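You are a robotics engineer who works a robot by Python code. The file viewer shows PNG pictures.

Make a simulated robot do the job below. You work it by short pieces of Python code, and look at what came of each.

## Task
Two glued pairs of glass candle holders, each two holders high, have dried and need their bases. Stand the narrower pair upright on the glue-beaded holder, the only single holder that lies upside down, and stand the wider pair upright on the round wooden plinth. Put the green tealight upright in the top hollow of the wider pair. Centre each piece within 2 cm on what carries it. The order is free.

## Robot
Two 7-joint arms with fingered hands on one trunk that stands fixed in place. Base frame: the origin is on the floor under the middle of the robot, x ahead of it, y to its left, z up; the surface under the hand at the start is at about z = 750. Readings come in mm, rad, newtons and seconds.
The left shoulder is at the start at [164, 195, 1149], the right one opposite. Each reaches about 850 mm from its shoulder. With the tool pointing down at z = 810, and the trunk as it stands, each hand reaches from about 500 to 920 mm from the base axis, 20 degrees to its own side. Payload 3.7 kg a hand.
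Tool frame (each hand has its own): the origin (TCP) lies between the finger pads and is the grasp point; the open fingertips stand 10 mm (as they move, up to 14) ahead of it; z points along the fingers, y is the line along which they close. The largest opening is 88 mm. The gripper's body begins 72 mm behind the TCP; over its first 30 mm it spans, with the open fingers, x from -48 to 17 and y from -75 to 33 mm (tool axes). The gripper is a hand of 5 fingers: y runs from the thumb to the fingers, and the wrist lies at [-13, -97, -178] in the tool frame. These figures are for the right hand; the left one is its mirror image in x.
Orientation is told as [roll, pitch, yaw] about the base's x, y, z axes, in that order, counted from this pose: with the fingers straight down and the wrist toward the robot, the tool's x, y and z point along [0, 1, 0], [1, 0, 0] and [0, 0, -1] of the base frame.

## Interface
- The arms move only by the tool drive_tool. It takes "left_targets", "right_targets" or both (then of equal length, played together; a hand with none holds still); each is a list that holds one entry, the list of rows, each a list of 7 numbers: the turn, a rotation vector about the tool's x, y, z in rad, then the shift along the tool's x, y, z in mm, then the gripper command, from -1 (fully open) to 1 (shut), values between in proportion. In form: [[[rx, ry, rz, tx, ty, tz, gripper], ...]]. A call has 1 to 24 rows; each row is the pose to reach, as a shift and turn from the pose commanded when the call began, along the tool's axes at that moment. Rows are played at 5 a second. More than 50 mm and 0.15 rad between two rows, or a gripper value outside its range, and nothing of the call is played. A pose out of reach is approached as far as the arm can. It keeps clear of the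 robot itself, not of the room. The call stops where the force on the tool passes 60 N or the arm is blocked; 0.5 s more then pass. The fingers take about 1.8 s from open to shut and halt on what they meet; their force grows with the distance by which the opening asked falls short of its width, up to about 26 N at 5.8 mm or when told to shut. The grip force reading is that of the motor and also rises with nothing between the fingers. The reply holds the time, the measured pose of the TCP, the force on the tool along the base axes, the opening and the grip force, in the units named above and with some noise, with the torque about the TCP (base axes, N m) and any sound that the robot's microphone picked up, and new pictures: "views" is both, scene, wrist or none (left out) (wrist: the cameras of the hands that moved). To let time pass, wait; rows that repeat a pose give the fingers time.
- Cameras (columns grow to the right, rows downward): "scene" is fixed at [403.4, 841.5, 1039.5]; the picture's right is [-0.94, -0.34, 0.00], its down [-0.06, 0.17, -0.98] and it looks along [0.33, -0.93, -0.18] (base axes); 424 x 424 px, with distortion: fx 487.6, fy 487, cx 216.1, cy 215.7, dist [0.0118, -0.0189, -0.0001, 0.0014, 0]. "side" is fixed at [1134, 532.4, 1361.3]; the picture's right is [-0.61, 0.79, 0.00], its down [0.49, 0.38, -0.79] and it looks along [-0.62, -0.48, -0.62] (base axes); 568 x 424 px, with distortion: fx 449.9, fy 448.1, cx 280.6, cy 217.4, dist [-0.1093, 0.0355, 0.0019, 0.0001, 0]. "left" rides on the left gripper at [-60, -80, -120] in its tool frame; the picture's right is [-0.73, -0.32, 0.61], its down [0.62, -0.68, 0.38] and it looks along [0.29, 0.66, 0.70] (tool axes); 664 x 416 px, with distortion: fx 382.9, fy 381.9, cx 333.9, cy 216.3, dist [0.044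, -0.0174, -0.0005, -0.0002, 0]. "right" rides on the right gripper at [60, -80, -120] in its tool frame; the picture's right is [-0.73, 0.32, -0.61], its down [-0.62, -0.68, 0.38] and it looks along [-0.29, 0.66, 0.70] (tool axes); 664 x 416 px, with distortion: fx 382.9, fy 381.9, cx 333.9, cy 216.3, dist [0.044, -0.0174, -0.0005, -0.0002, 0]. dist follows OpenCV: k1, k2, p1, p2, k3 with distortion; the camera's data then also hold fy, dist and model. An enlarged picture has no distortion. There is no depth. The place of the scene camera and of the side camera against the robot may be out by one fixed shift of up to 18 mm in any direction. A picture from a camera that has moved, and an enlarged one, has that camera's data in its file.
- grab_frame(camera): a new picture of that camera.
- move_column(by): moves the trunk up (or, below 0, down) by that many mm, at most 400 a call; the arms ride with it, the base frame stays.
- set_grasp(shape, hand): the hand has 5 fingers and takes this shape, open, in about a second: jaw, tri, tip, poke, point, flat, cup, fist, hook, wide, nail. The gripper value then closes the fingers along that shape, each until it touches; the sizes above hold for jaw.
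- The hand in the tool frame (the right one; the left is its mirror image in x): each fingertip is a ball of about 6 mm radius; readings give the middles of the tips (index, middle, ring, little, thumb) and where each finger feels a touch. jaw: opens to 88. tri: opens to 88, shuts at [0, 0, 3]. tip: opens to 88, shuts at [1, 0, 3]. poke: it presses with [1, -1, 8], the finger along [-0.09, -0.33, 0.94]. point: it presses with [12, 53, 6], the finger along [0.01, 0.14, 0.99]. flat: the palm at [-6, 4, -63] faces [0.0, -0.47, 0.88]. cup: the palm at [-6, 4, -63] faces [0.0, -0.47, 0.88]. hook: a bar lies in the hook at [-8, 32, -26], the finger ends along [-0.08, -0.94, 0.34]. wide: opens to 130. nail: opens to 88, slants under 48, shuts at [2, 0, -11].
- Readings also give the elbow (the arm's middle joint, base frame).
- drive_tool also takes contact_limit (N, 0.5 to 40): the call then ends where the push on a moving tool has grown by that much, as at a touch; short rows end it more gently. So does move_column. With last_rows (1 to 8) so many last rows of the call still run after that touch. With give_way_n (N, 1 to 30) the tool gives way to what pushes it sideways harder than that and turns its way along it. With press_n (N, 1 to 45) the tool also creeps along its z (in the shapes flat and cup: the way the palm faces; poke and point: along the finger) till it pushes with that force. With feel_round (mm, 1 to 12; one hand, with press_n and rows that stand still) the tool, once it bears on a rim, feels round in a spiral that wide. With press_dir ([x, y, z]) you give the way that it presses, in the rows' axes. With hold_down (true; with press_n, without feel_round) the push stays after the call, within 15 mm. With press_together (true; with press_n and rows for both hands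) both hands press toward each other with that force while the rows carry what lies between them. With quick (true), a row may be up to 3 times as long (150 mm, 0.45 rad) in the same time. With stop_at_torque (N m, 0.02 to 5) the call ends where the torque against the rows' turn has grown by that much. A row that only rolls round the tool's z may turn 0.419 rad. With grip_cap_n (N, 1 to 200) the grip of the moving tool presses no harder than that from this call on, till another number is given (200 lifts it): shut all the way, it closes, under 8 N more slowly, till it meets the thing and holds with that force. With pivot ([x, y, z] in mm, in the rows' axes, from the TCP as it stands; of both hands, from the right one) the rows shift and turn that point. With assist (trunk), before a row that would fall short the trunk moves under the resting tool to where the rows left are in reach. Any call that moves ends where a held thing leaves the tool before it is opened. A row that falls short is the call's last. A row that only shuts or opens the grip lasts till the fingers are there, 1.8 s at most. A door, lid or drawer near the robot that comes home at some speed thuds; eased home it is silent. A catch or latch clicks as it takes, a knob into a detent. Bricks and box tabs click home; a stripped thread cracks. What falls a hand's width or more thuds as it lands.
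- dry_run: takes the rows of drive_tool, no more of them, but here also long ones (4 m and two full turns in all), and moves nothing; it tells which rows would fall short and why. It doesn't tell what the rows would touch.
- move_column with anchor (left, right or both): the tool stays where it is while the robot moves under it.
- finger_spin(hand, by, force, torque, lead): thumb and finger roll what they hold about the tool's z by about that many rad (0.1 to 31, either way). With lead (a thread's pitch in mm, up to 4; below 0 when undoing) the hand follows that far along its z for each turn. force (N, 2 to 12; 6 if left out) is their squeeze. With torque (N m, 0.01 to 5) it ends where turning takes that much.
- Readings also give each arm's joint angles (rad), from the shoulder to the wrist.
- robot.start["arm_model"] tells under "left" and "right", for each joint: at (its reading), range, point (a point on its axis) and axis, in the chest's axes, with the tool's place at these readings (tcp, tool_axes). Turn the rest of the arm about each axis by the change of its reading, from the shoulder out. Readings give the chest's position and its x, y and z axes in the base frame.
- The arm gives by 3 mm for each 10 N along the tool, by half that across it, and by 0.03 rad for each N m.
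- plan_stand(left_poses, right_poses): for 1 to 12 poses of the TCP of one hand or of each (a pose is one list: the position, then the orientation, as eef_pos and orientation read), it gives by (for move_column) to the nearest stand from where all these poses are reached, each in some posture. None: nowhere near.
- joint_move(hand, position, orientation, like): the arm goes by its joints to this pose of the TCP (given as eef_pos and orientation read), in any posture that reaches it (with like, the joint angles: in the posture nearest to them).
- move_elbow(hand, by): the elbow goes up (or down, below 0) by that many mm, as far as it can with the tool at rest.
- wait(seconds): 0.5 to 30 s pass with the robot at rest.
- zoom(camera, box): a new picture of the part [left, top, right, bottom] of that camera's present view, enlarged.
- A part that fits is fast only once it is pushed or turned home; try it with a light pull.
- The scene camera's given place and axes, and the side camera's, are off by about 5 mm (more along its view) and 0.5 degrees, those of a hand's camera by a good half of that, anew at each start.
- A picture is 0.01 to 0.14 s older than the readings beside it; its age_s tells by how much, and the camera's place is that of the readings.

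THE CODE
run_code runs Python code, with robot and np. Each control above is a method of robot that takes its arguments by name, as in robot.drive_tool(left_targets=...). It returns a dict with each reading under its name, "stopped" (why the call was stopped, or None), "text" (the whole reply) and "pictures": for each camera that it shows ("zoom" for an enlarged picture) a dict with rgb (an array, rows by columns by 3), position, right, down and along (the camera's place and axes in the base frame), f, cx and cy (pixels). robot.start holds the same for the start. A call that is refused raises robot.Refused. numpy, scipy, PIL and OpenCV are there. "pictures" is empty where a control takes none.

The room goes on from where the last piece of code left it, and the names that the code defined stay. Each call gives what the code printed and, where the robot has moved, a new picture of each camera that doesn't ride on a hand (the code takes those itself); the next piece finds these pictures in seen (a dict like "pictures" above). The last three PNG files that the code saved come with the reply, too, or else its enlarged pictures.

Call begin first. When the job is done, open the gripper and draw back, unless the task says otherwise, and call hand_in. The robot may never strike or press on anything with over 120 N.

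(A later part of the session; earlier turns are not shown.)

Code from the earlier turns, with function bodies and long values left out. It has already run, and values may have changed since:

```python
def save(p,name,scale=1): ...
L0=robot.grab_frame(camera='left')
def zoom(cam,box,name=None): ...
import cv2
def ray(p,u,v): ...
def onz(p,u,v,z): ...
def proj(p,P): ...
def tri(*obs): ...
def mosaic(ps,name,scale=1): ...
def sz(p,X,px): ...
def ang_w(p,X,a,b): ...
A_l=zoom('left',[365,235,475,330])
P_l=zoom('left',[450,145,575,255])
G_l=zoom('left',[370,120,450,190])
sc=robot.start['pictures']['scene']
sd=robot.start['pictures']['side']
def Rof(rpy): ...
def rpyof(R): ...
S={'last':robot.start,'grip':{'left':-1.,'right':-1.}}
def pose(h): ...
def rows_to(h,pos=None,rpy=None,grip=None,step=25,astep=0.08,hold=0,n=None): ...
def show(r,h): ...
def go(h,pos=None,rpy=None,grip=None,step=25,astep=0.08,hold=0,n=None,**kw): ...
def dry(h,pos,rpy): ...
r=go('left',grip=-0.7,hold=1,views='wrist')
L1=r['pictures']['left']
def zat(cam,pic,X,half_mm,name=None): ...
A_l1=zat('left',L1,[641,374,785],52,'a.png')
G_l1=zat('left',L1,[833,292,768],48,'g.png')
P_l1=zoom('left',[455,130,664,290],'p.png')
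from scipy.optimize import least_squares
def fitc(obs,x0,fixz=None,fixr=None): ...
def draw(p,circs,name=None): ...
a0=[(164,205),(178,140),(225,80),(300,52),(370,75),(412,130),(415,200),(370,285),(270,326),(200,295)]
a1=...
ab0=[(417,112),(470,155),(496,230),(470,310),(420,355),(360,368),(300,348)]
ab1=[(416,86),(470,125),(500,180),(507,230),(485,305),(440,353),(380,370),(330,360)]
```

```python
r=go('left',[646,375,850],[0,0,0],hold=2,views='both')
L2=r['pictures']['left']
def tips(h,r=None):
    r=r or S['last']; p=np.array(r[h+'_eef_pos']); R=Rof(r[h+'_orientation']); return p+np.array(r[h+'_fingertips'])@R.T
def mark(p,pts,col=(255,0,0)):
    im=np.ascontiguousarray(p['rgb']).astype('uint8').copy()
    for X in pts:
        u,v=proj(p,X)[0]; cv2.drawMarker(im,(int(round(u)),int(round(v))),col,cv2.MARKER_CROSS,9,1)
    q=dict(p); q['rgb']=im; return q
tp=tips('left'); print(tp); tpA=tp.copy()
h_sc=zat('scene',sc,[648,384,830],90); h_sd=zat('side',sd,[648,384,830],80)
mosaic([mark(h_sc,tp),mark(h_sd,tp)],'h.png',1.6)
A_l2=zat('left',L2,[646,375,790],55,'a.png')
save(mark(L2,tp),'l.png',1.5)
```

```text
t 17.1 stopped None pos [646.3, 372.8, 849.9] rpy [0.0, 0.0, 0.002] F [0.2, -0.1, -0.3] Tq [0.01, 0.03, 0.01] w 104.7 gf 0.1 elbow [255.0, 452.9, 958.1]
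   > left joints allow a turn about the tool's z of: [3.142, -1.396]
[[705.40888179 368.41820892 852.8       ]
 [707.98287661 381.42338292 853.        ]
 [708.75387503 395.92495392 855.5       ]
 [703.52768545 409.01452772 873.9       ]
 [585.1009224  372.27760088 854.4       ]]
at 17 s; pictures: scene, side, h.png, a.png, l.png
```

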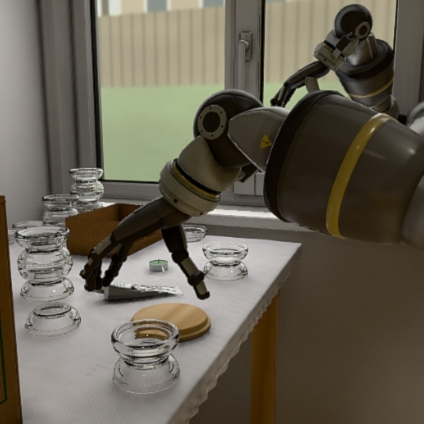

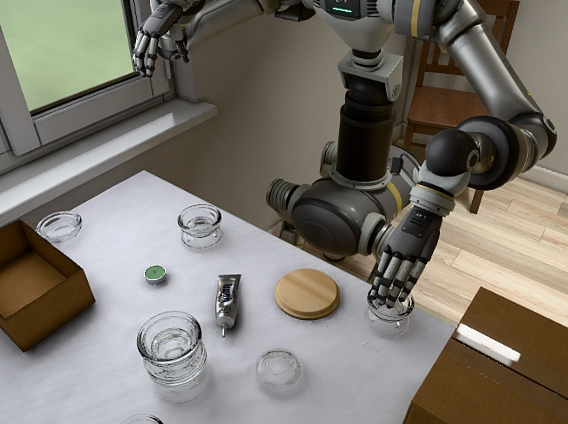

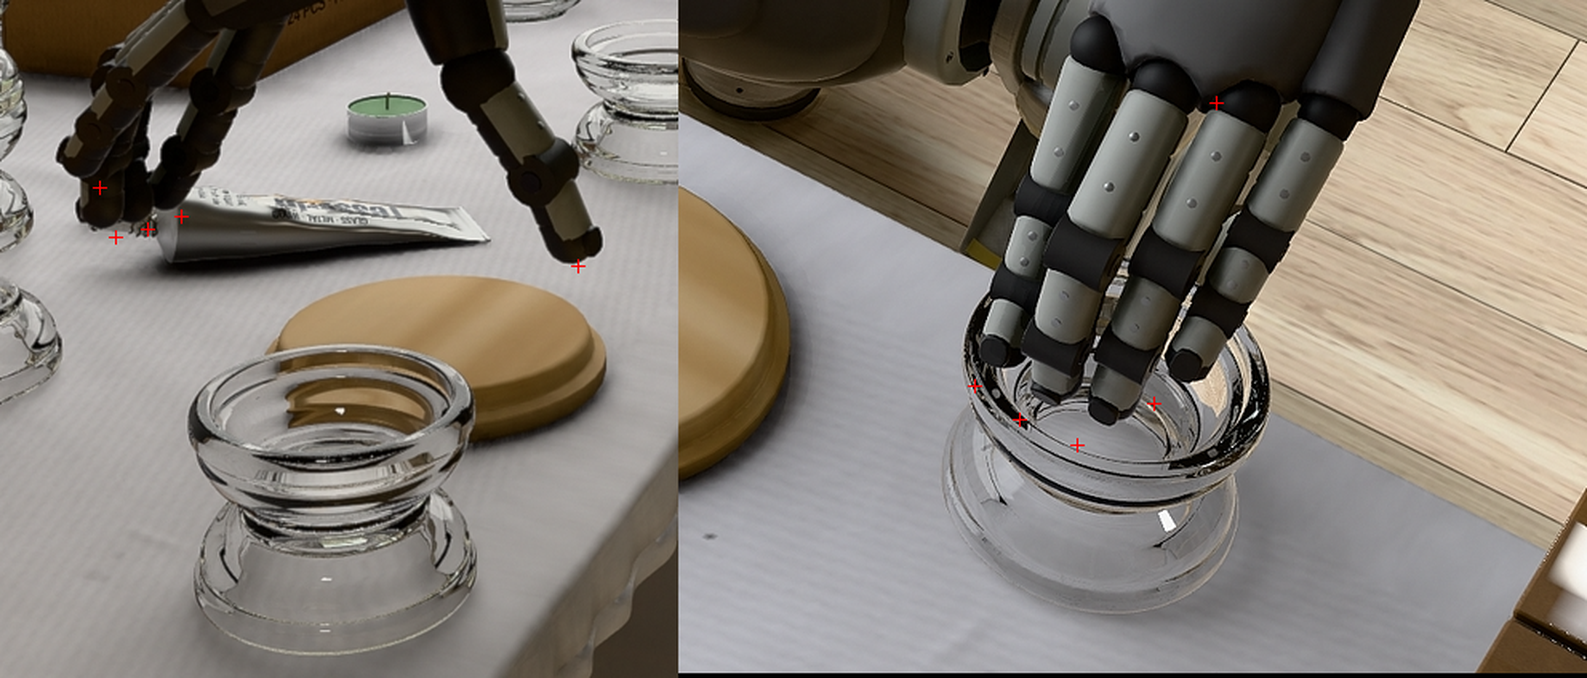

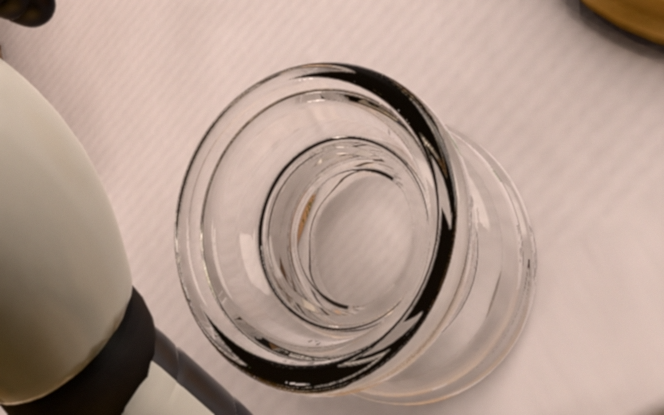

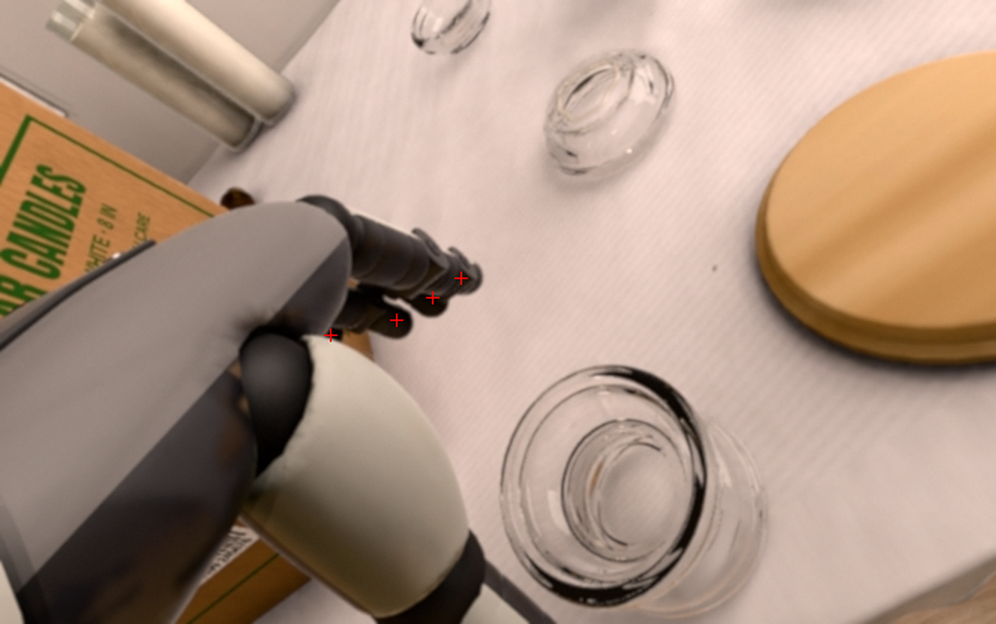

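```python
s=1.6
for nm,a,b,i in (('index',(168,192),(997,343),0),('middle',(135,204),(1050,383),1),('ring',(101,206),(1107,402),2)):
    X,e=tri((h_sc,a[0]/s,a[1]/s),(h_sd,b[0]/s-424,b[1]/s)); print(nm,X-tp[i],e)
o,d=ray(h_sc,577/s,243/s); v=tp[4]-o; print('thumb sc',-(v-d*(v@d)))
a2=[(175,240),(188,165),(235,100),(290,69),(335,62),(400,82),(445,140),(456,215),(437,305),(385,372),(320,395),(245,372),(195,315)]
ab2=[(455,131),(500,165),(528,215),(537,265),(522,330),(480,382),(420,405),(370,400)]
print('A top',fitc([(A_l1,a1),(A_l2,a2)],[641,374,803,37]),fitc([(A_l2,a2)],[641,374,803,37],fixr=37.5))
print('A bot',fitc([(A_l1,ab1),(A_l2,ab2)],[641,374,753,37]),fitc([(A_l2,ab2)],[641,374,753,37],fixr=37.5))
print('speck',tri((P_l,752-664,266),(P_l1,120,255),(L2,715/1.5,268/1.5)), tri((h_sd,710/s-424,536/s),(L2,715/1.5,268/1.5)))
```

```text
index [-1.72000678  4.15001027 11.00858761] [3.3764626776706512, 3.376462677670593]
middle [-2.14527029  5.50766481 10.78623606] [2.2956932011416393, 2.2956932011417255]
ring [-2.03165971  4.99965918 12.21574461] [2.540510465407776, 2.540510465407883]
thumb sc [ 0.71257746 -1.80379723  5.45302529]
A top (array([648.7, 378.6, 799.9,  38.4]), 1.0) (array([645.2, 376. , 805.4,  37.5]), 0.57)
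A bot (array([636.1, 368.7, 782.2,  34.1]), 0.53) (array([643.1, 375. , 759.8,  37.5]), 0.05)
speck (array([716.07579587, 304.30164227, 751.39466336]), [1.640956234211921, 1.567134892564892, 0.825255640416065]) (array([711.69900134, 305.57796293, 757.0807991 ]), [1.8977036078453646, 1.8977036078453429])
at 17 s; pictures: none, as the robot has not moved
```

```python
r=go('left',[648,374,835],[0,0,0],hold=1)
r=go('left',[648,374,802],[0,0,0],step=8,hold=1,contact_limit=4)
r=go('left',grip=-0.42,hold=2,views='wrist')
print(tips('left'))
h_sc=zat('scene',sc,[646,384,815],70); h_sd=zat('side',sd,[646,384,815],70)
mosaic([h_sc,h_sd],'h.png',1.6); save(r['pictures']['left'],'l.png',1.5)
```

```text
t 17.8 stopped None pos [647.5, 374.6, 835.2] rpy [0.001, 0.0, -0.008] F [0.8, -0.3, 0.5] Tq [0.0, 0.0, -0.02] w 104.7 gf 0.0 elbow [255.8, 452.3, 950.4]
   > left joints allow a turn about the tool's z of: [2.967, -1.396]
t 19.8 stopped None pos [646.3, 375.2, 802.3] rpy [0.001, -0.002, 0.0] F [0.3, -0.1, 0.8] Tq [-0.01, -0.04, 0.0] w 110.3 gf 0.0 elbow [248.1, 440.3, 942.2]
   > left_touch: [-, [4.8, 61.1, -1.1], -, -, -]
   > left joints allow a turn about the tool's z of: [2.967, -3.491]
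t 21.7 stopped None pos [646.8, 374.8, 802.0] rpy [0.0, 0.0, 0.0] F [-0.6, 0.5, 0.3] Tq [0.03, -0.04, -0.04] w 93.2 gf 0.2 elbow [248.1, 440.3, 942.2]
   > left_touch: [[-1.8, 55.3, 3.5], [5.7, 54.2, 0.8], -, -, -]
   > left joints allow a turn about the tool's z of: [2.967, -3.491]
[[699.4 369.2 800.5]
 [701.1 384.5 799.7]
 [700.1 397.9 803.5]
 [696.5 411.1 820. ]
 [594.5 374.8 802. ]]
at 22 s; pictures: scene, side, h.png, l.png
```

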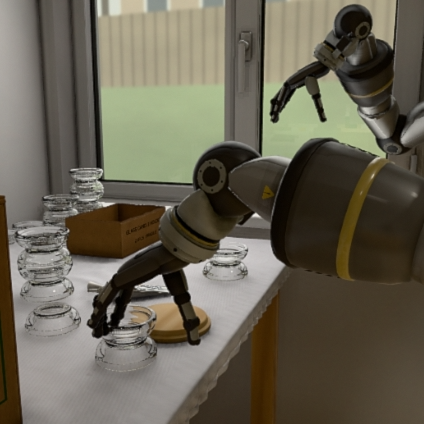

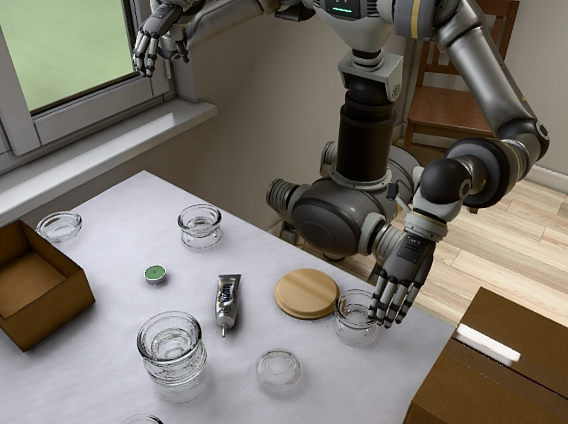

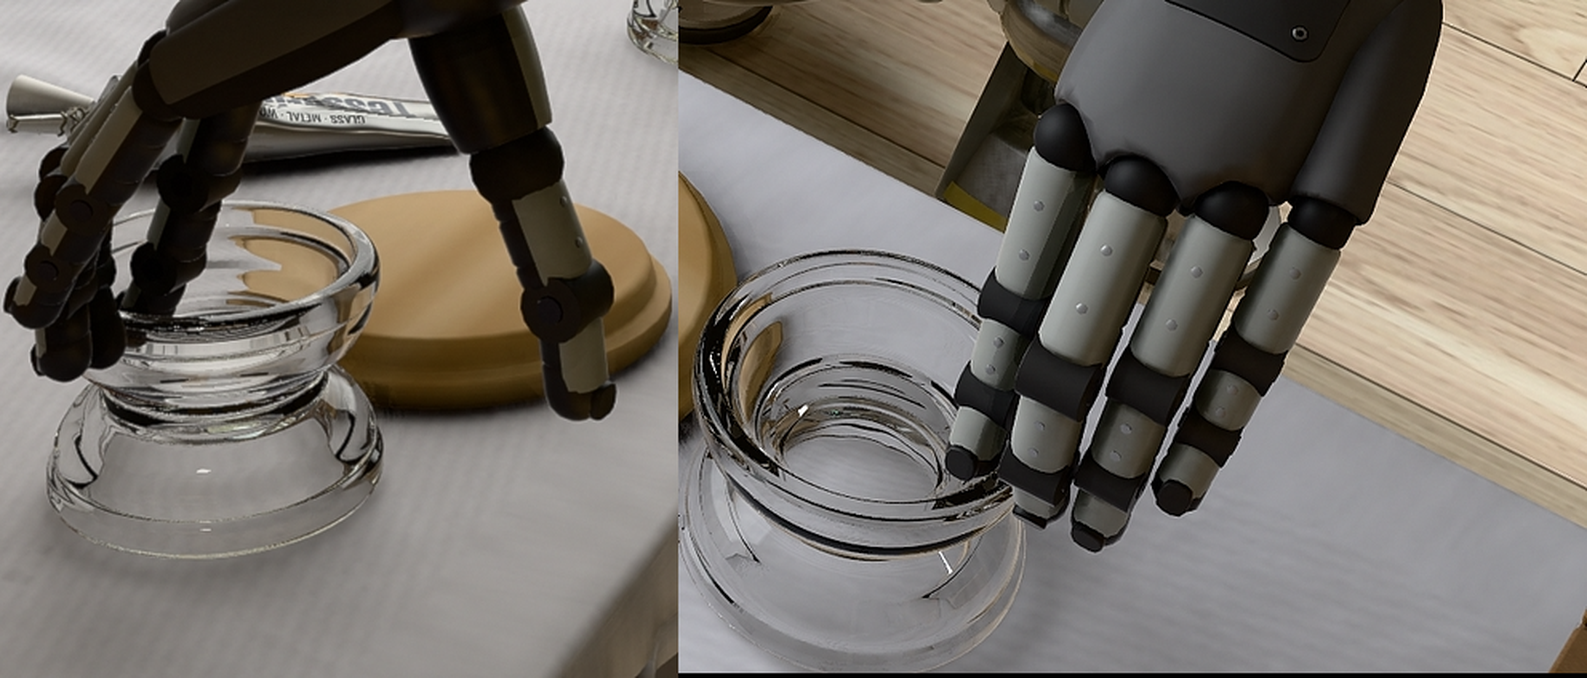

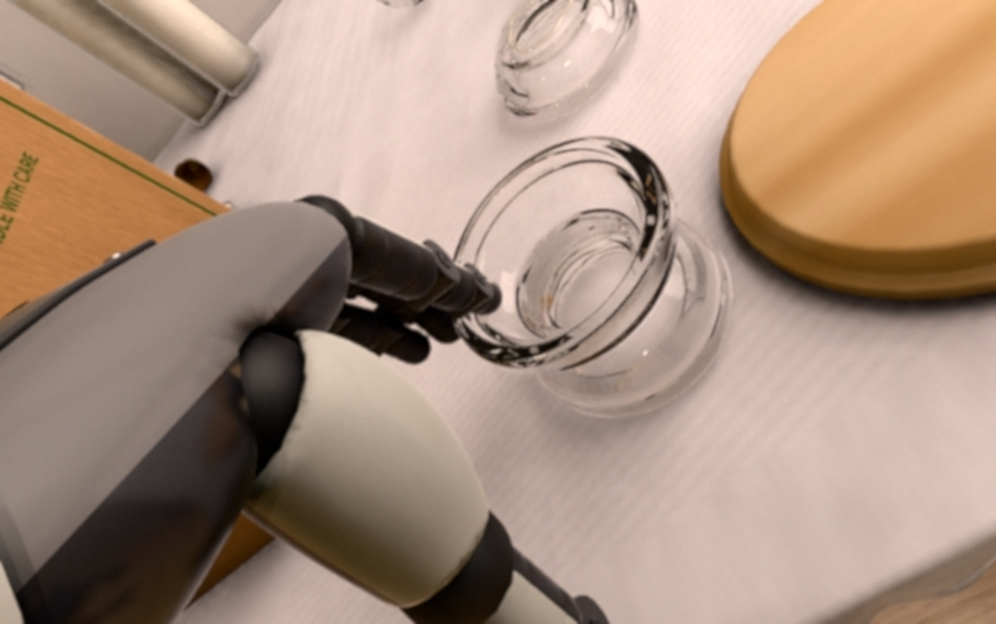

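```python
print(r['text'])
print(L0['text'])
A_sc2=zat('scene',sc,[685,350,790],55); A_sd2=zat('side',sd,[685,350,790],55)
mosaic([A_sc2,A_sd2],'h.png',1.6)
L3=r['pictures']['left']
A_l3=zat('left',L3,[685,350,790],55,'a.png')
```

```text
time: 21.7
left_eef_pos: [646.8, 374.8, 802.0]
left_orientation: [0.0, 0.0, 0.0]
left_wrist_force: [-0.6, 0.5, 0.3]
left_mean force: [0.41, 0.86, 1.55]
left_torque: [0.03, -0.04, -0.04]
left_width: 93.2
left_grip_force: 0.2
left_shape: wide
left_fingertips: [[-5.6, 52.6, 1.5], [9.7, 54.3, 2.3], [23.1, 53.3, -1.5], [36.3, 49.7, -18.0], [0.0, -52.3, 0.0]]
left_touch: [[-1.8, 55.3, 3.5], [5.7, 54.2, 0.8], -, -, -]
left_joint angles: [0.653, 0.859, -0.218, 1.721, 0.728, -1.133, 0.283]
left_elbow: [248.1, 440.3, 942.2]
right_eef_pos: [585.3, -177.6, 1044.4]
right_orientation: [0.0, 0.001, 0.001]
right_wrist_force: [-0.3, 0.2, 0.2]
right_mean force: [0.08, -0.06, 0.02]
right_torque: [0.0, -0.02, -0.04]
right_width: 87.8
right_grip_force: 0.0
right_shape: jaw
right_fingertips: [[4.7, 49.8, 1.9], [-8.6, 49.8, 2.4], [-22.7, 50.6, -0.5], [-35.9, 48.2, -16.7], [0.3, -49.5, 0.9]]
right_joint angles: [1.325, 0.682, -0.504, 2.239, 0.826, -2.011, 0.859]
right_elbow: [393.3, -392.8, 1011.8]
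left joints allow a turn about the tool's z of: [2.967, -3.491]
trunk travel left (down, up): [-172.0, 244.0]
chest position: [144.3, 0.5, 1157.5]
chest axes: [[0.9231, 0.0, -0.3846], [0.0, 1.0, 0.0], [0.3846, 0.0, 0.9231]]
taken
at 22 s; pictures: h.png, a.png
```

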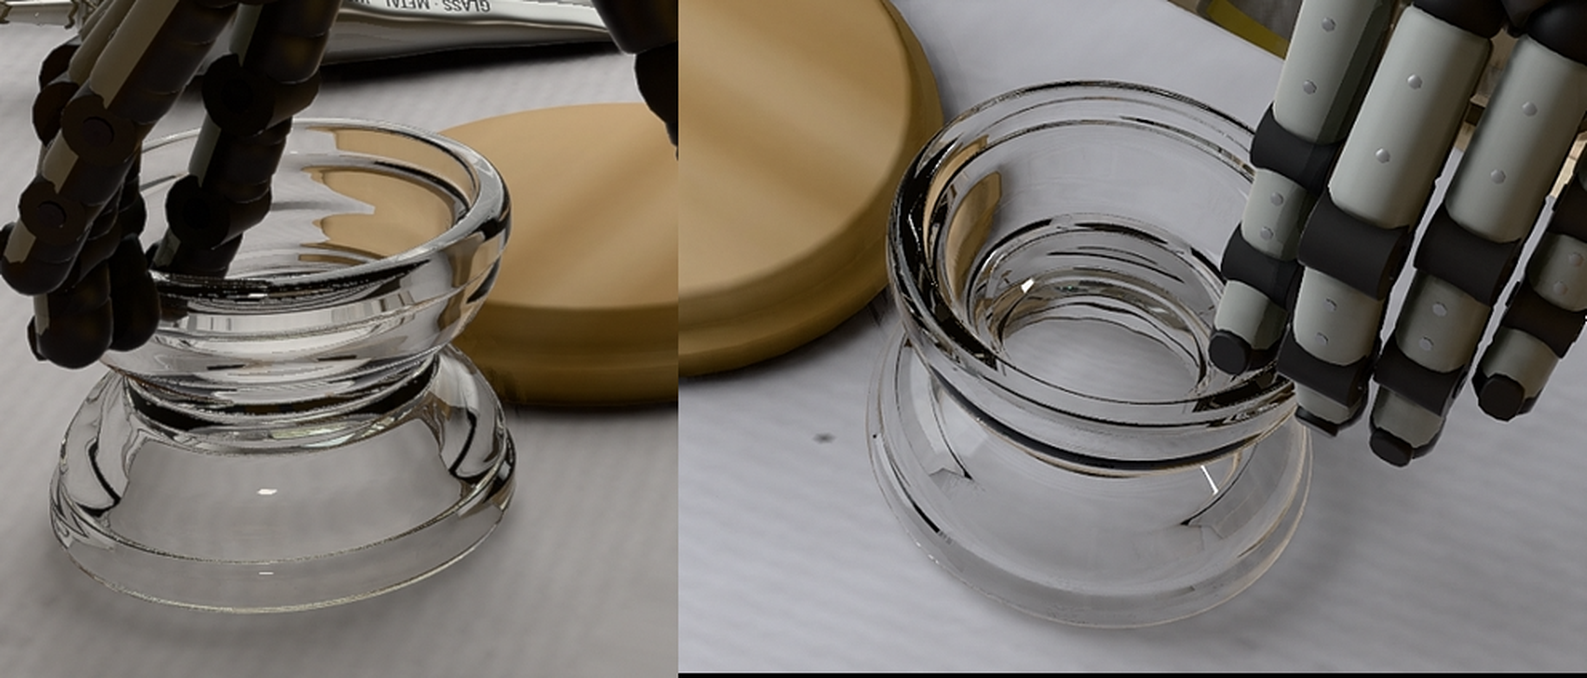

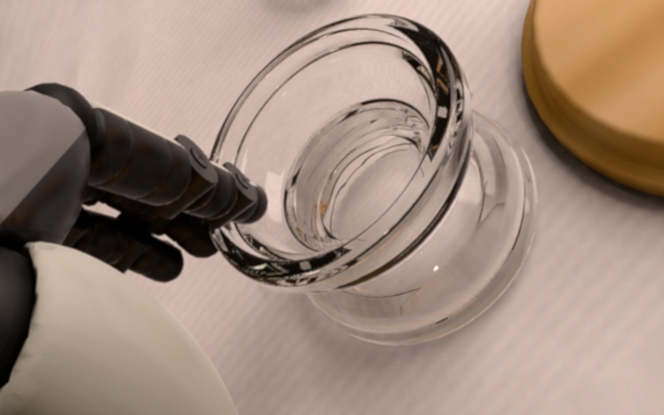

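```python
r=go('left',[646.8,374.8,810],[0,0,0],step=2,hold=2); print(r['left_mean force'] if 'left_mean force' in r else None, r['left_joint angles'])
h1=zat('scene',sc,[685,350,800],60)
r=go('left',[646.8,374.8,818],[0,0,0],step=2,hold=2); print(r.get('left_mean force'), r['left_joint angles'])
h2=zat('scene',sc,[685,350,800],60)
mosaic([h1,h2],'h.png',1.5)
```

```text
t 23.2 stopped None pos [647.1, 373.8, 809.8] rpy [0.0, 0.0, 0.0] F [0.0, -0.6, -0.3] Tq [0.02, 0.0, 0.02] w 94.2 gf 0.0 elbow [250.0, 446.1, 944.6]
   > left joints allow a turn about the tool's z of: [2.967, -1.571]
[0.37, 0.54, 0.43] [0.66, 0.867, -0.213, 1.735, 0.737, -1.15, 0.288]
t 24.7 stopped None pos [647.2, 374.9, 818.2] rpy [0.001, 0.0, 0.0] F [-1.0, 0.4, -0.2] Tq [0.02, 0.01, 0.01] w 94.1 gf 0.0 elbow [250.0, 445.4, 949.6]
   > left joints allow a turn about the tool's z of: [2.967, -3.665]
[-0.25, -0.64, 0.35] [0.668, 0.876, -0.208, 1.744, 0.747, -1.166, 0.288]
at 25 s; pictures: scene, side, h.png
```

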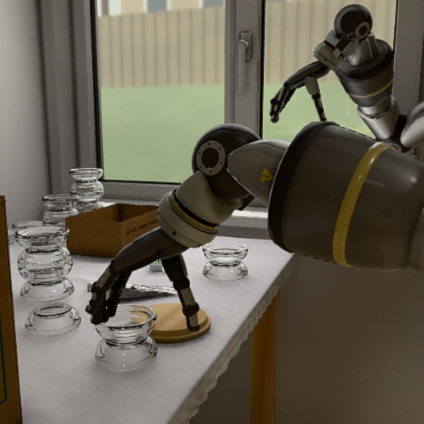

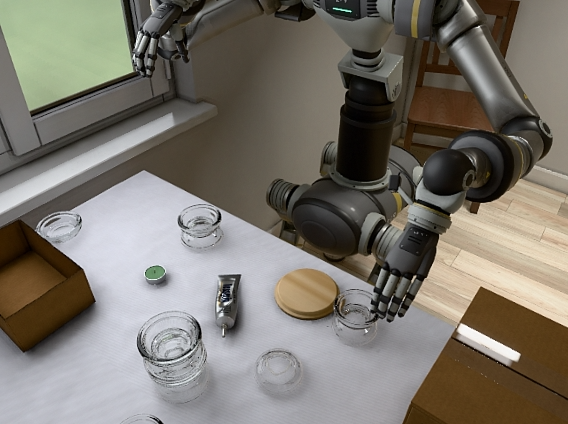

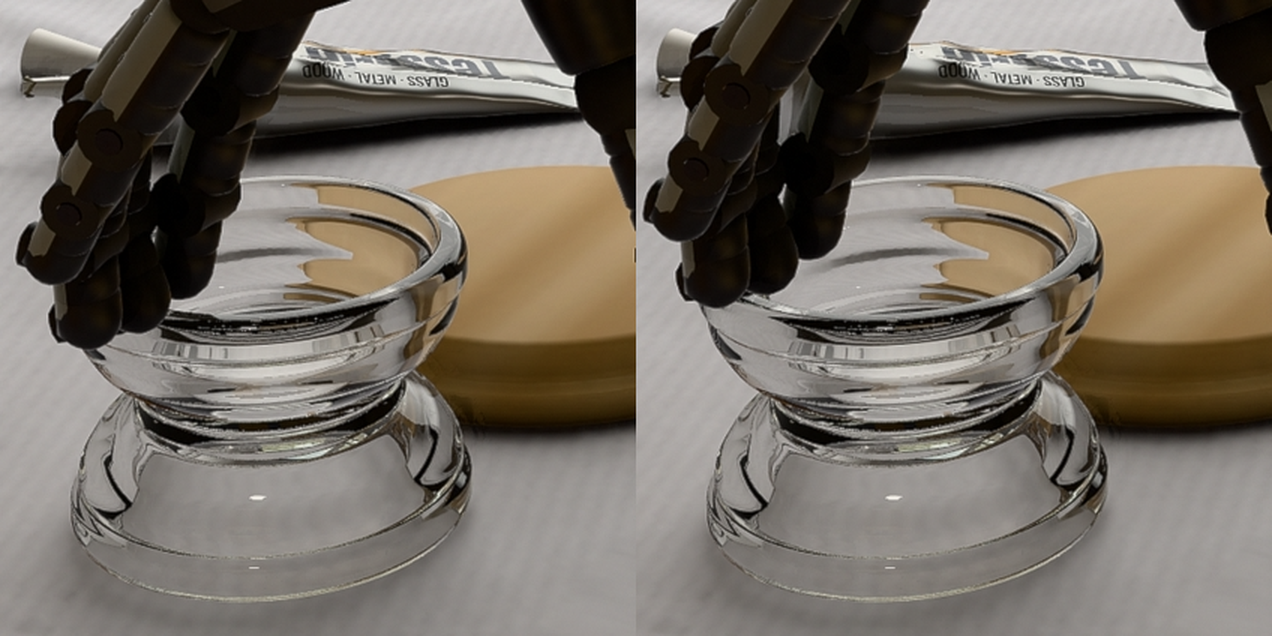

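```python
r=go('left',[647,375,850],[0,0,0],step=10,hold=1)
r=go('left',[682,345,850],[0,0,0],grip=-0.75,step=10,hold=3,views='wrist')
L4=r['pictures']['left']; tp=tips('left')
A_l4=zat('left',L4,[685,348,790],55,'a.png')
A_sc4=zat('scene',sc,[683,353,795],52); A_sd4=zat('side',sd,[683,353,795],52)
mosaic([A_sc4,A_sd4],'h.png',1)
```

```text
t 26.0 stopped None pos [646.3, 375.9, 849.8] rpy [0.0, 0.0, 0.0] F [0.7, 0.3, 0.1] Tq [-0.06, 0.02, -0.01] w 94.1 gf 0.0 elbow [256.4, 452.2, 956.2]
   > left joints allow a turn about the tool's z of: [3.142, -1.396]
t 27.7 stopped None pos [683.4, 345.7, 850.3] rpy [0.001, 0.0, 0.0] F [0.2, -0.1, -0.1] Tq [0.02, -0.01, 0.02] w 113.2 gf 0.0 elbow [296.6, 427.7, 948.6]
   > left joints allow a turn about the tool's z of: [2.269, -1.396]
at 28 s; pictures: scene, side, a.png, h.png
```

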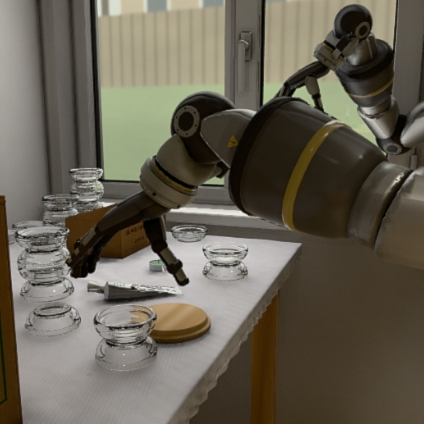

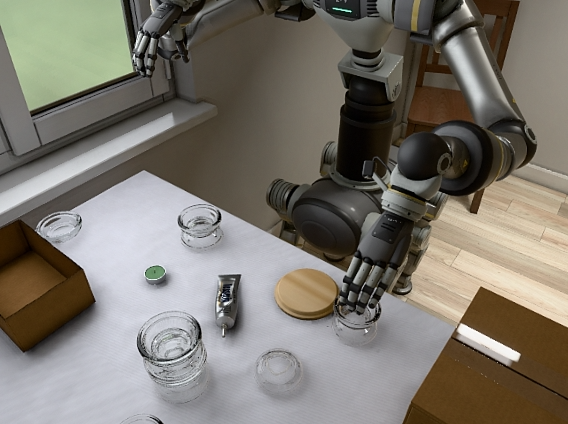

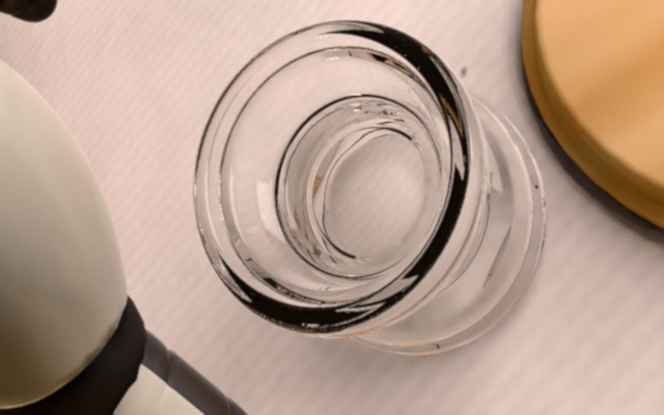

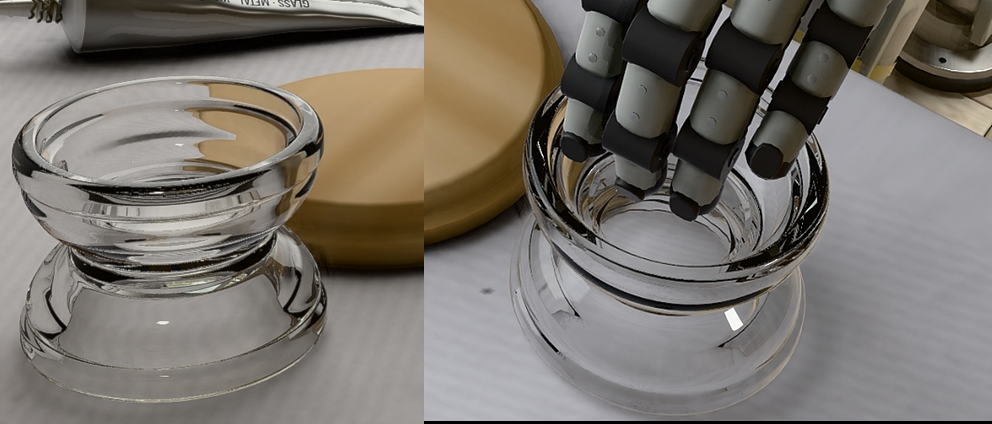

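```python
a4=[(193,195),(205,125),(250,60),(300,28),(350,20),(415,42),(458,95),(469,160),(452,240),(395,310),(320,336),(255,314),(210,260)]
ab4=[(475,98),(515,130),(540,175),(546,215),(532,275),(490,330),(430,355),(380,348)]
ft=fitc([(A_l4,a4)],[685,345,803,37],fixr=37.5); fb=fitc([(A_l4,ab4)],[685,345,753,37],fixr=37.5); print(ft,fb)
OFF=np.array([-2,5,11.])
X,e=tri((A_sc4,168,140),(A_sd4,252,168)); print(X,X-OFF,e)
X,e=tri((A_sc4,173,327),(A_sd4,233,298)); print(X,X-OFF,e)
```

```text
(array([692.1, 340.6, 804.9,  37.5]), 0.41) (array([690.3, 339.6, 756.8,  37.5]), 0.21)
[694.5170295  348.40337346 813.61664238] [696.5170295  343.40337346 802.61664238] [3.5475347610944667, 3.547534761094514]
[694.79772397 349.04736514 764.04725739] [696.79772397 344.04736514 753.04725739] [3.223805639183256, 3.2238056391833707]
at 28 s; pictures: none, as the robot has not moved
```

```python
r=go('left',[694.5,338.5,850],[0,0,0],step=8,hold=1)
r=go('left',[694.5,338.5,820],[0,0,0],step=6,hold=2,views='wrist')
h1=zat('scene',sc,[692,348,810],70); h2=zat('side',sd,[692,348,810],70)
mosaic([h1,h2],'h.png',1.4); save(draw(r['pictures']['left'],[(692.1,340.6,804.9,37.5)]),'l.png',1.5)
```

```text
t 28.6 stopped None pos [693.4, 339.4, 850.4] rpy [0.0, 0.0, 0.0] F [-1.1, 0.2, 0.3] Tq [-0.02, -0.02, 0.01] w 113.2 gf 0.0 elbow [306.7, 421.8, 945.1]
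   > left joints allow a turn about the tool's z of: [2.094, -1.396]
t 30.4 stopped None pos [693.6, 337.1, 821.4] rpy [0.0, 0.0, 0.0] F [0.7, 0.8, 0.7] Tq [-0.01, 0.06, 0.0] w 113.2 gf 0.1 elbow [302.5, 414.5, 938.7]
   > left joints allow a turn about the tool's z of: [1.92, -2.793]
at 30 s; pictures: scene, side, h.png, l.png
```

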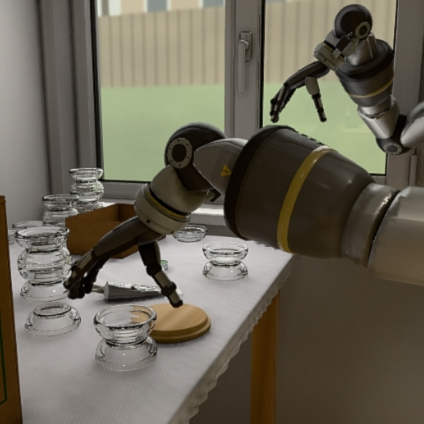

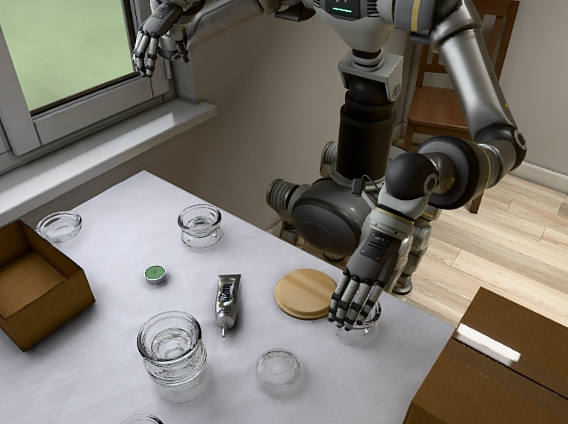

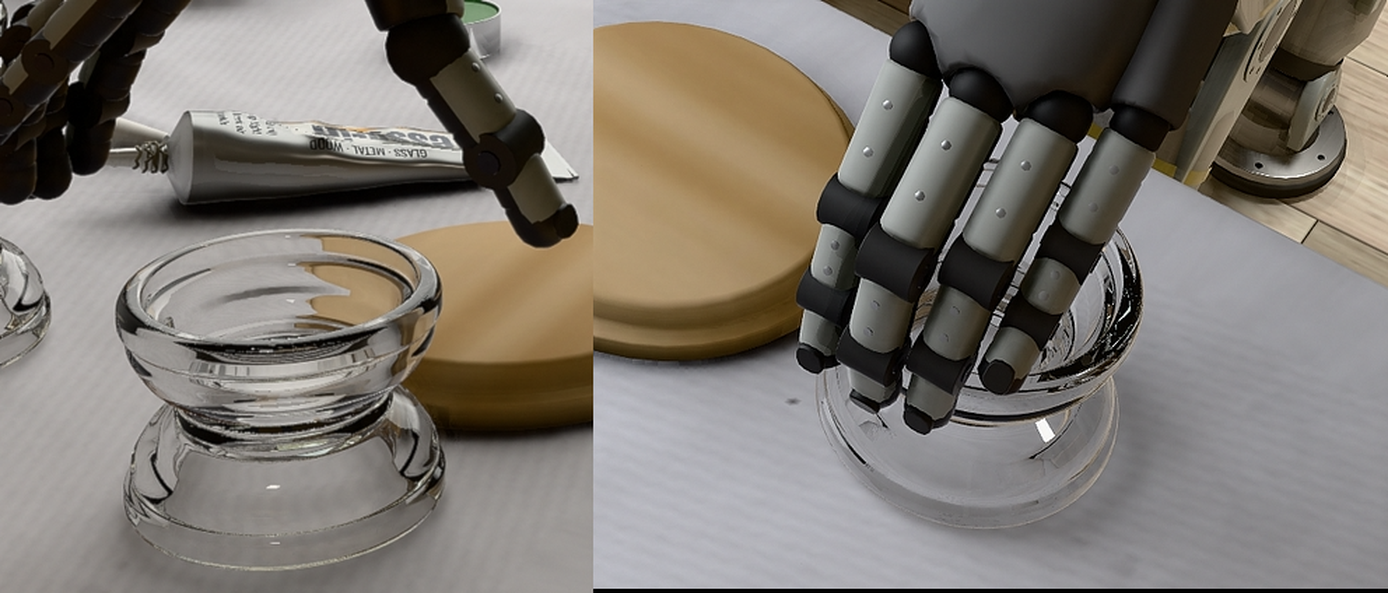

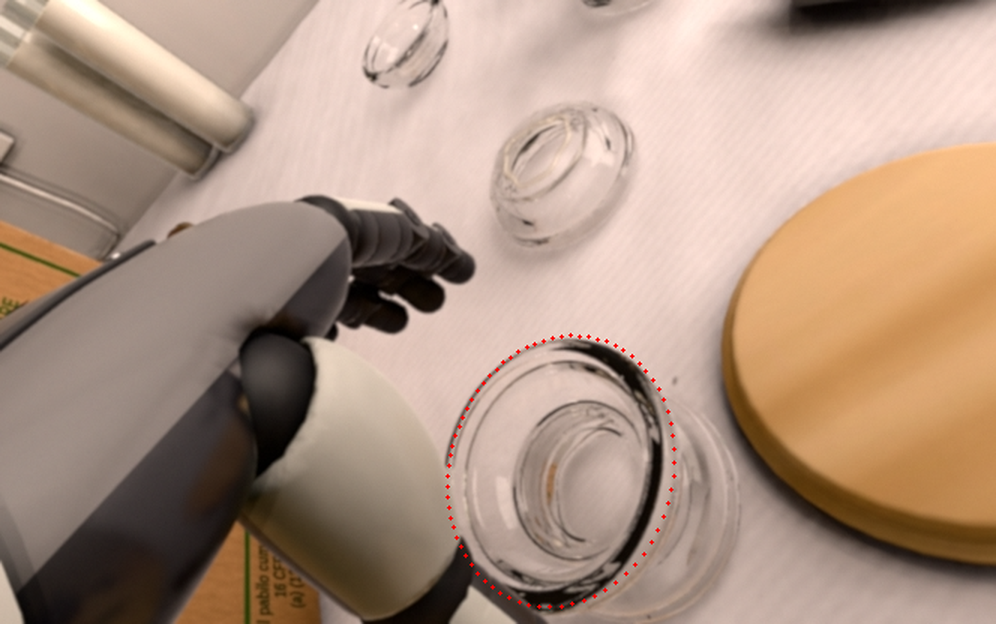

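```python
r=go('left',[694,338.5,802],[0,0,0],step=5,hold=2)
r=go('left',grip=-0.45,hold=2,views='wrist'); print(tips('left'))
h1=zat('scene',sc,[692,348,810],70); h2=zat('side',sd,[692,348,810],70)
mosaic([h1,h2],'h.png',1.4); save(draw(r['pictures']['left'],[(692.1,340.6,804.9,37.5)]),'l.png',1.5)
```

```text
t 31.7 stopped None pos [694.3, 339.6, 800.1] rpy [0.001, 0.0, 0.0] F [0.0, 0.9, -0.4] Tq [0.01, -0.02, 0.01] w 113.2 gf 0.1 elbow [300.1, 408.0, 933.9]
   > left joints allow a turn about the tool's z of: [1.92, -2.618]
t 33.4 stopped None pos [694.5, 339.6, 800.4] rpy [0.0, 0.0, 0.0] F [-0.4, -0.9, -0.2] Tq [-0.04, 0.02, -0.01] w 94.5 gf 0.0 elbow [300.1, 408.0, 933.9]
   > left joints allow a turn about the tool's z of: [1.92, -2.618]
[[746.2 335.  800.8]
 [747.  348.7 797.8]
 [747.8 363.4 800.5]
 [745.7 375.7 817.9]
 [641.6 339.7 800.5]]
at 33 s; pictures: scene, side, h.png, l.png
```

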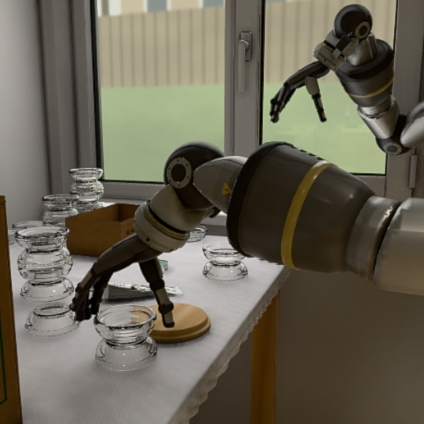

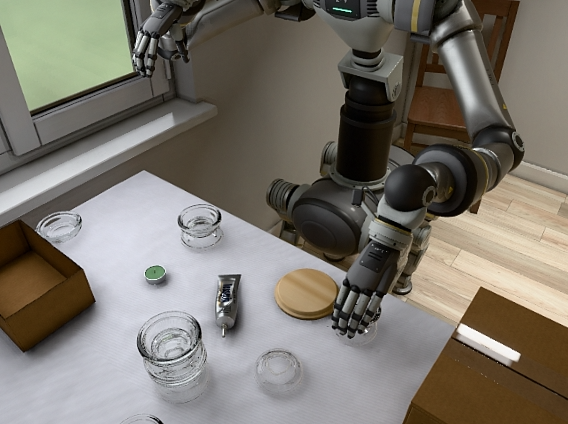

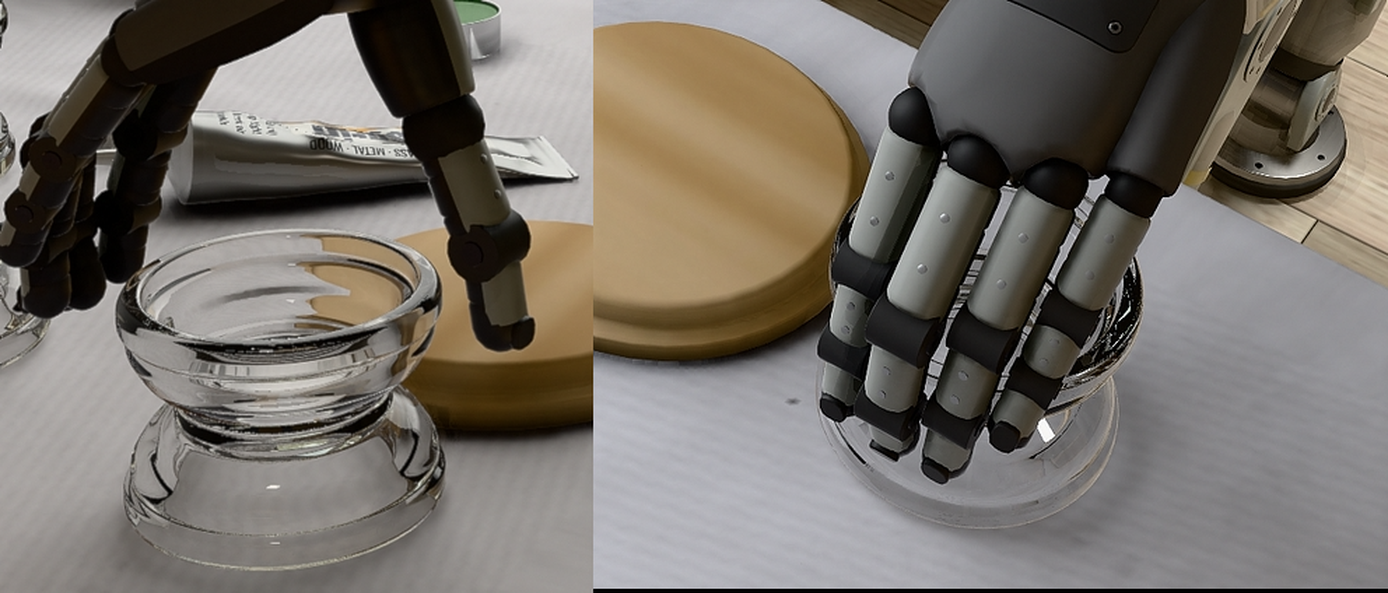

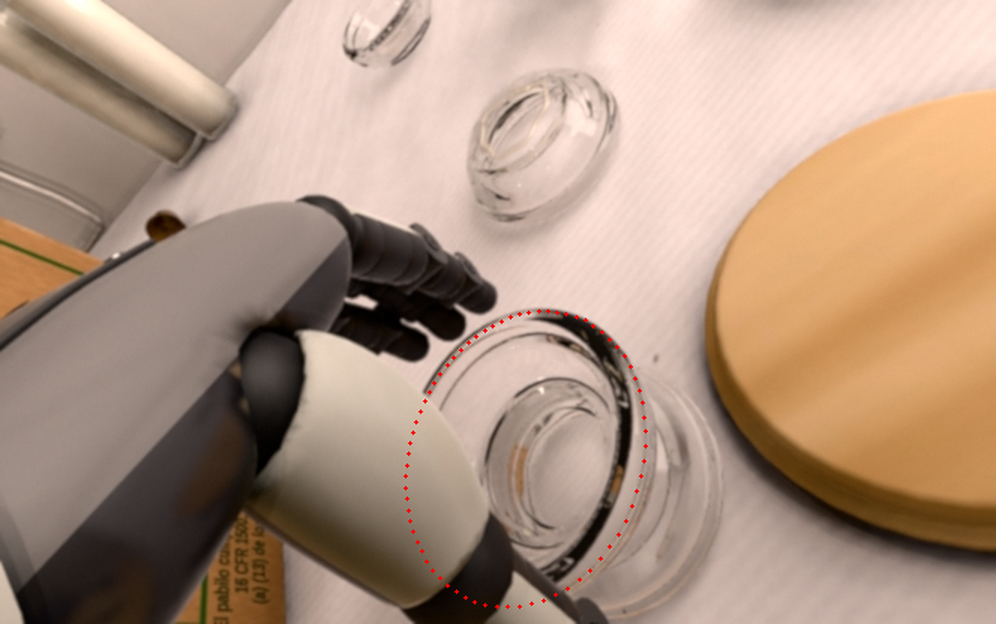

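```python
r=go('left',[696.5,339.5,798],[0,0,0],step=5,hold=2)
r=go('left',grip=-0.3,hold=1,grip_cap_n=15)
r=go('left',grip=0.15,hold=4,grip_cap_n=15,views='wrist'); print(r['left_fingertips'],r.get('left_mean force'))
h1=zat('scene',sc,[692,348,810],70); h2=zat('side',sd,[692,348,810],70)
mosaic([h1,h2],'h.png',1.4); save(draw(r['pictures']['left'],[(692.1,340.6,804.9,37.5)]),'l.png',1.5)
```

```text
t 34.1 stopped None pos [697.9, 337.1, 798.5] rpy [0.001, 0.0, 0.0] F [0.7, -0.5, -0.6] Tq [-0.04, 0.01, 0.0] w 94.1 gf 0.1 elbow [300.7, 409.0, 934.1]
   > left joints allow a turn about the tool's z of: [1.745, -2.618]
t 35.2 stopped None pos [697.9, 337.1, 798.1] rpy [0.0, 0.0, 0.0] F [-0.2, 0.2, -0.2] Tq [0.01, 0.0, -0.02] w 84.7 gf 0.1 elbow [300.7, 409.0, 934.1]
   > left joints allow a turn about the tool's z of: [1.745, -2.618]
t 37.0 stopped None pos [697.1, 338.4, 798.4] rpy [0.0, 0.0, 0.0] F [0.7, 0.7, 0.3] Tq [-0.01, 0.0, 0.0] w 74.5 gf 15.3 elbow [300.7, 409.0, 934.1]
   > left_touch: [[-5.9, 37.0, -1.4], [8.9, 37.9, 2.1], [20.6, 32.8, -0.3], -, [0.9, -36.3, -4.0]]
   > left joints allow a turn about the tool's z of: [1.745, -2.618]
[[-4.9, 39.7, 3.5], [9.4, 39.6, 3.1], [22.6, 37.2, -0.1], [35.9, 38.1, -10.7], [0.2, -40.5, 3.9]] [-0.03, -0.3, -0.09]
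at 37 s; pictures: scene, side, h.png, l.png
```

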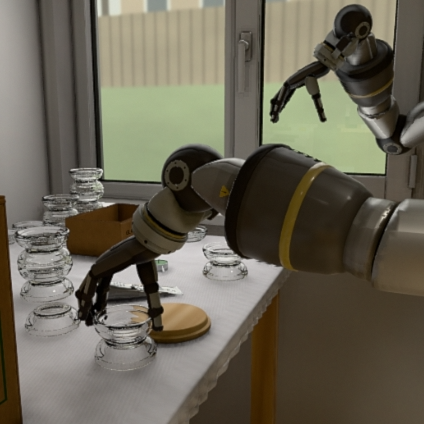

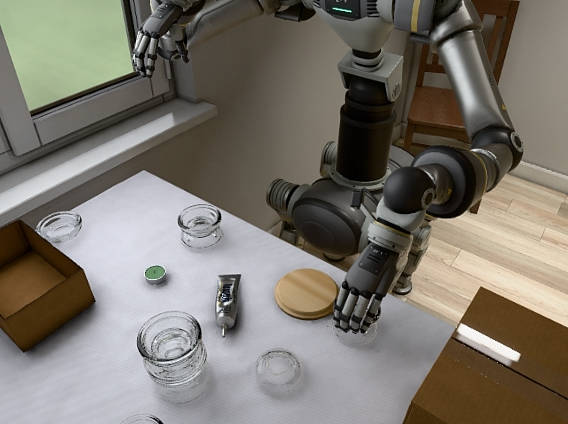

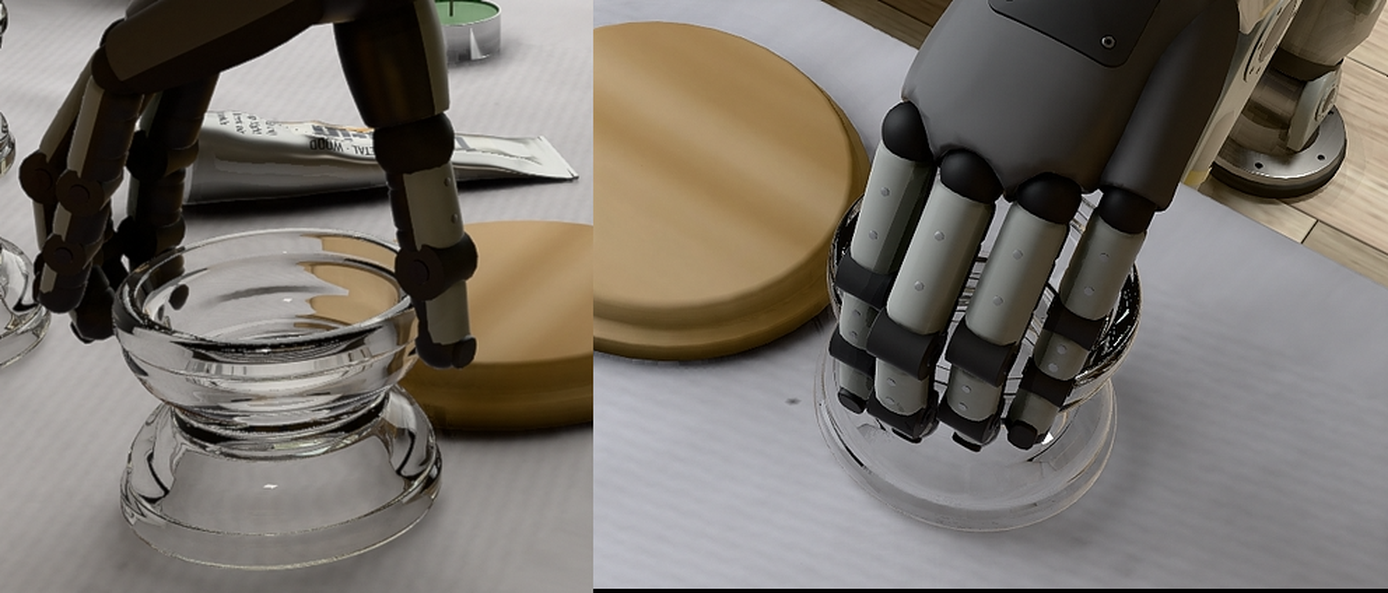

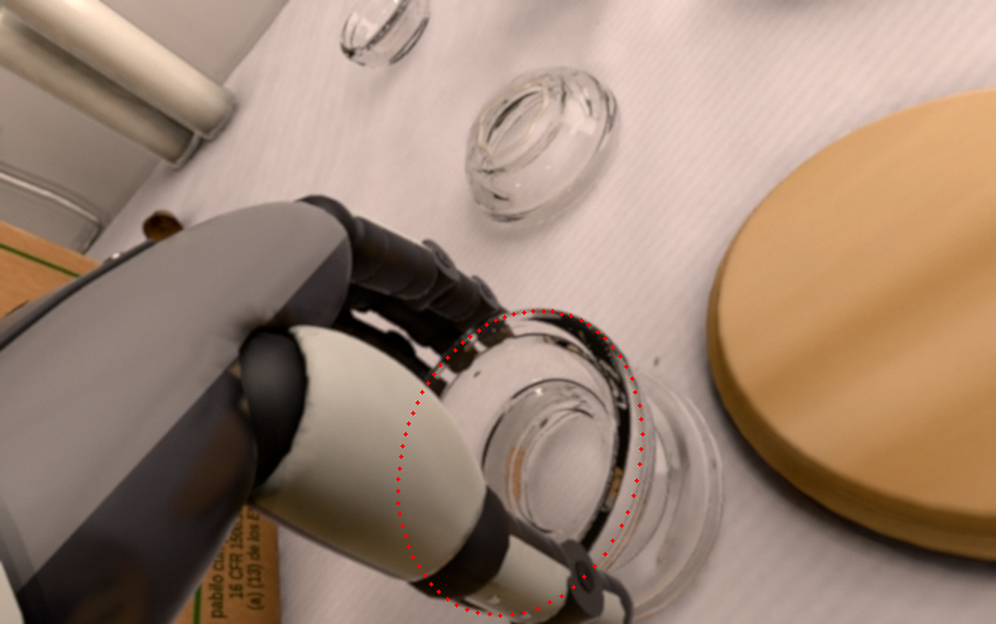

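```python
def rel(h,d=(0,0,0),grip=None,step=8,hold=2,n=None,**kw):
    p,_=pose(h); return go(h,p+np.array(d,float),None,grip=grip,step=step,hold=hold,n=n,**kw)
zA_grasp=798.3
r=rel('left',(0,0,10),step=2.5,hold=3); print(r.get('left_mean force'))
h1=zat('scene',sc,[692,348,810],70)
ok=r['stopped'] is None and r['left_width']>70
if ok:
    r=rel('left',(0,0,50),step=8,hold=4); print(r.get('left_mean force'))
h2=zat('scene',sc,[692,348,855],70); h3=zat('side',sd,[692,348,855],70)
mosaic([h1,h2,h3],'h.png',1.2)
```

```text
t 38.5 stopped None pos [697.7, 337.5, 808.5] rpy [0.0, 0.0, 0.0] F [-0.9, -0.4, -2.7] Tq [-0.01, 0.0, -0.01] w 74.0 gf 15.0 elbow [300.7, 411.0, 932.7]
   > left_touch: [[-4.5, 37.0, -0.9], [8.8, 36.0, 2.0], [20.7, 33.1, -0.6], -, [0.6, -37.3, -3.6]]
   > left joints allow a turn about the tool's z of: [1.92, -2.618]
[-0.17, -0.18, -2.15]
t 40.8 stopped None pos [697.8, 339.6, 859.9] rpy [0.0, 0.0, 0.0] F [-0.1, 0.1, -3.0] Tq [-0.04, 0.0, -0.02] w 75.4 gf 15.2 elbow [310.4, 418.8, 951.0]
   > left_touch: [[-4.5, 35.7, -0.7], [9.3, 36.1, 2.2], [21.5, 32.8, 0.4], -, [-0.3, -36.8, -3.2]]
   > left joints allow a turn about the tool's z of: [2.094, -1.396]
[-0.37, 0.09, -2.29]
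at 41 s; pictures: scene, side, h.png
```

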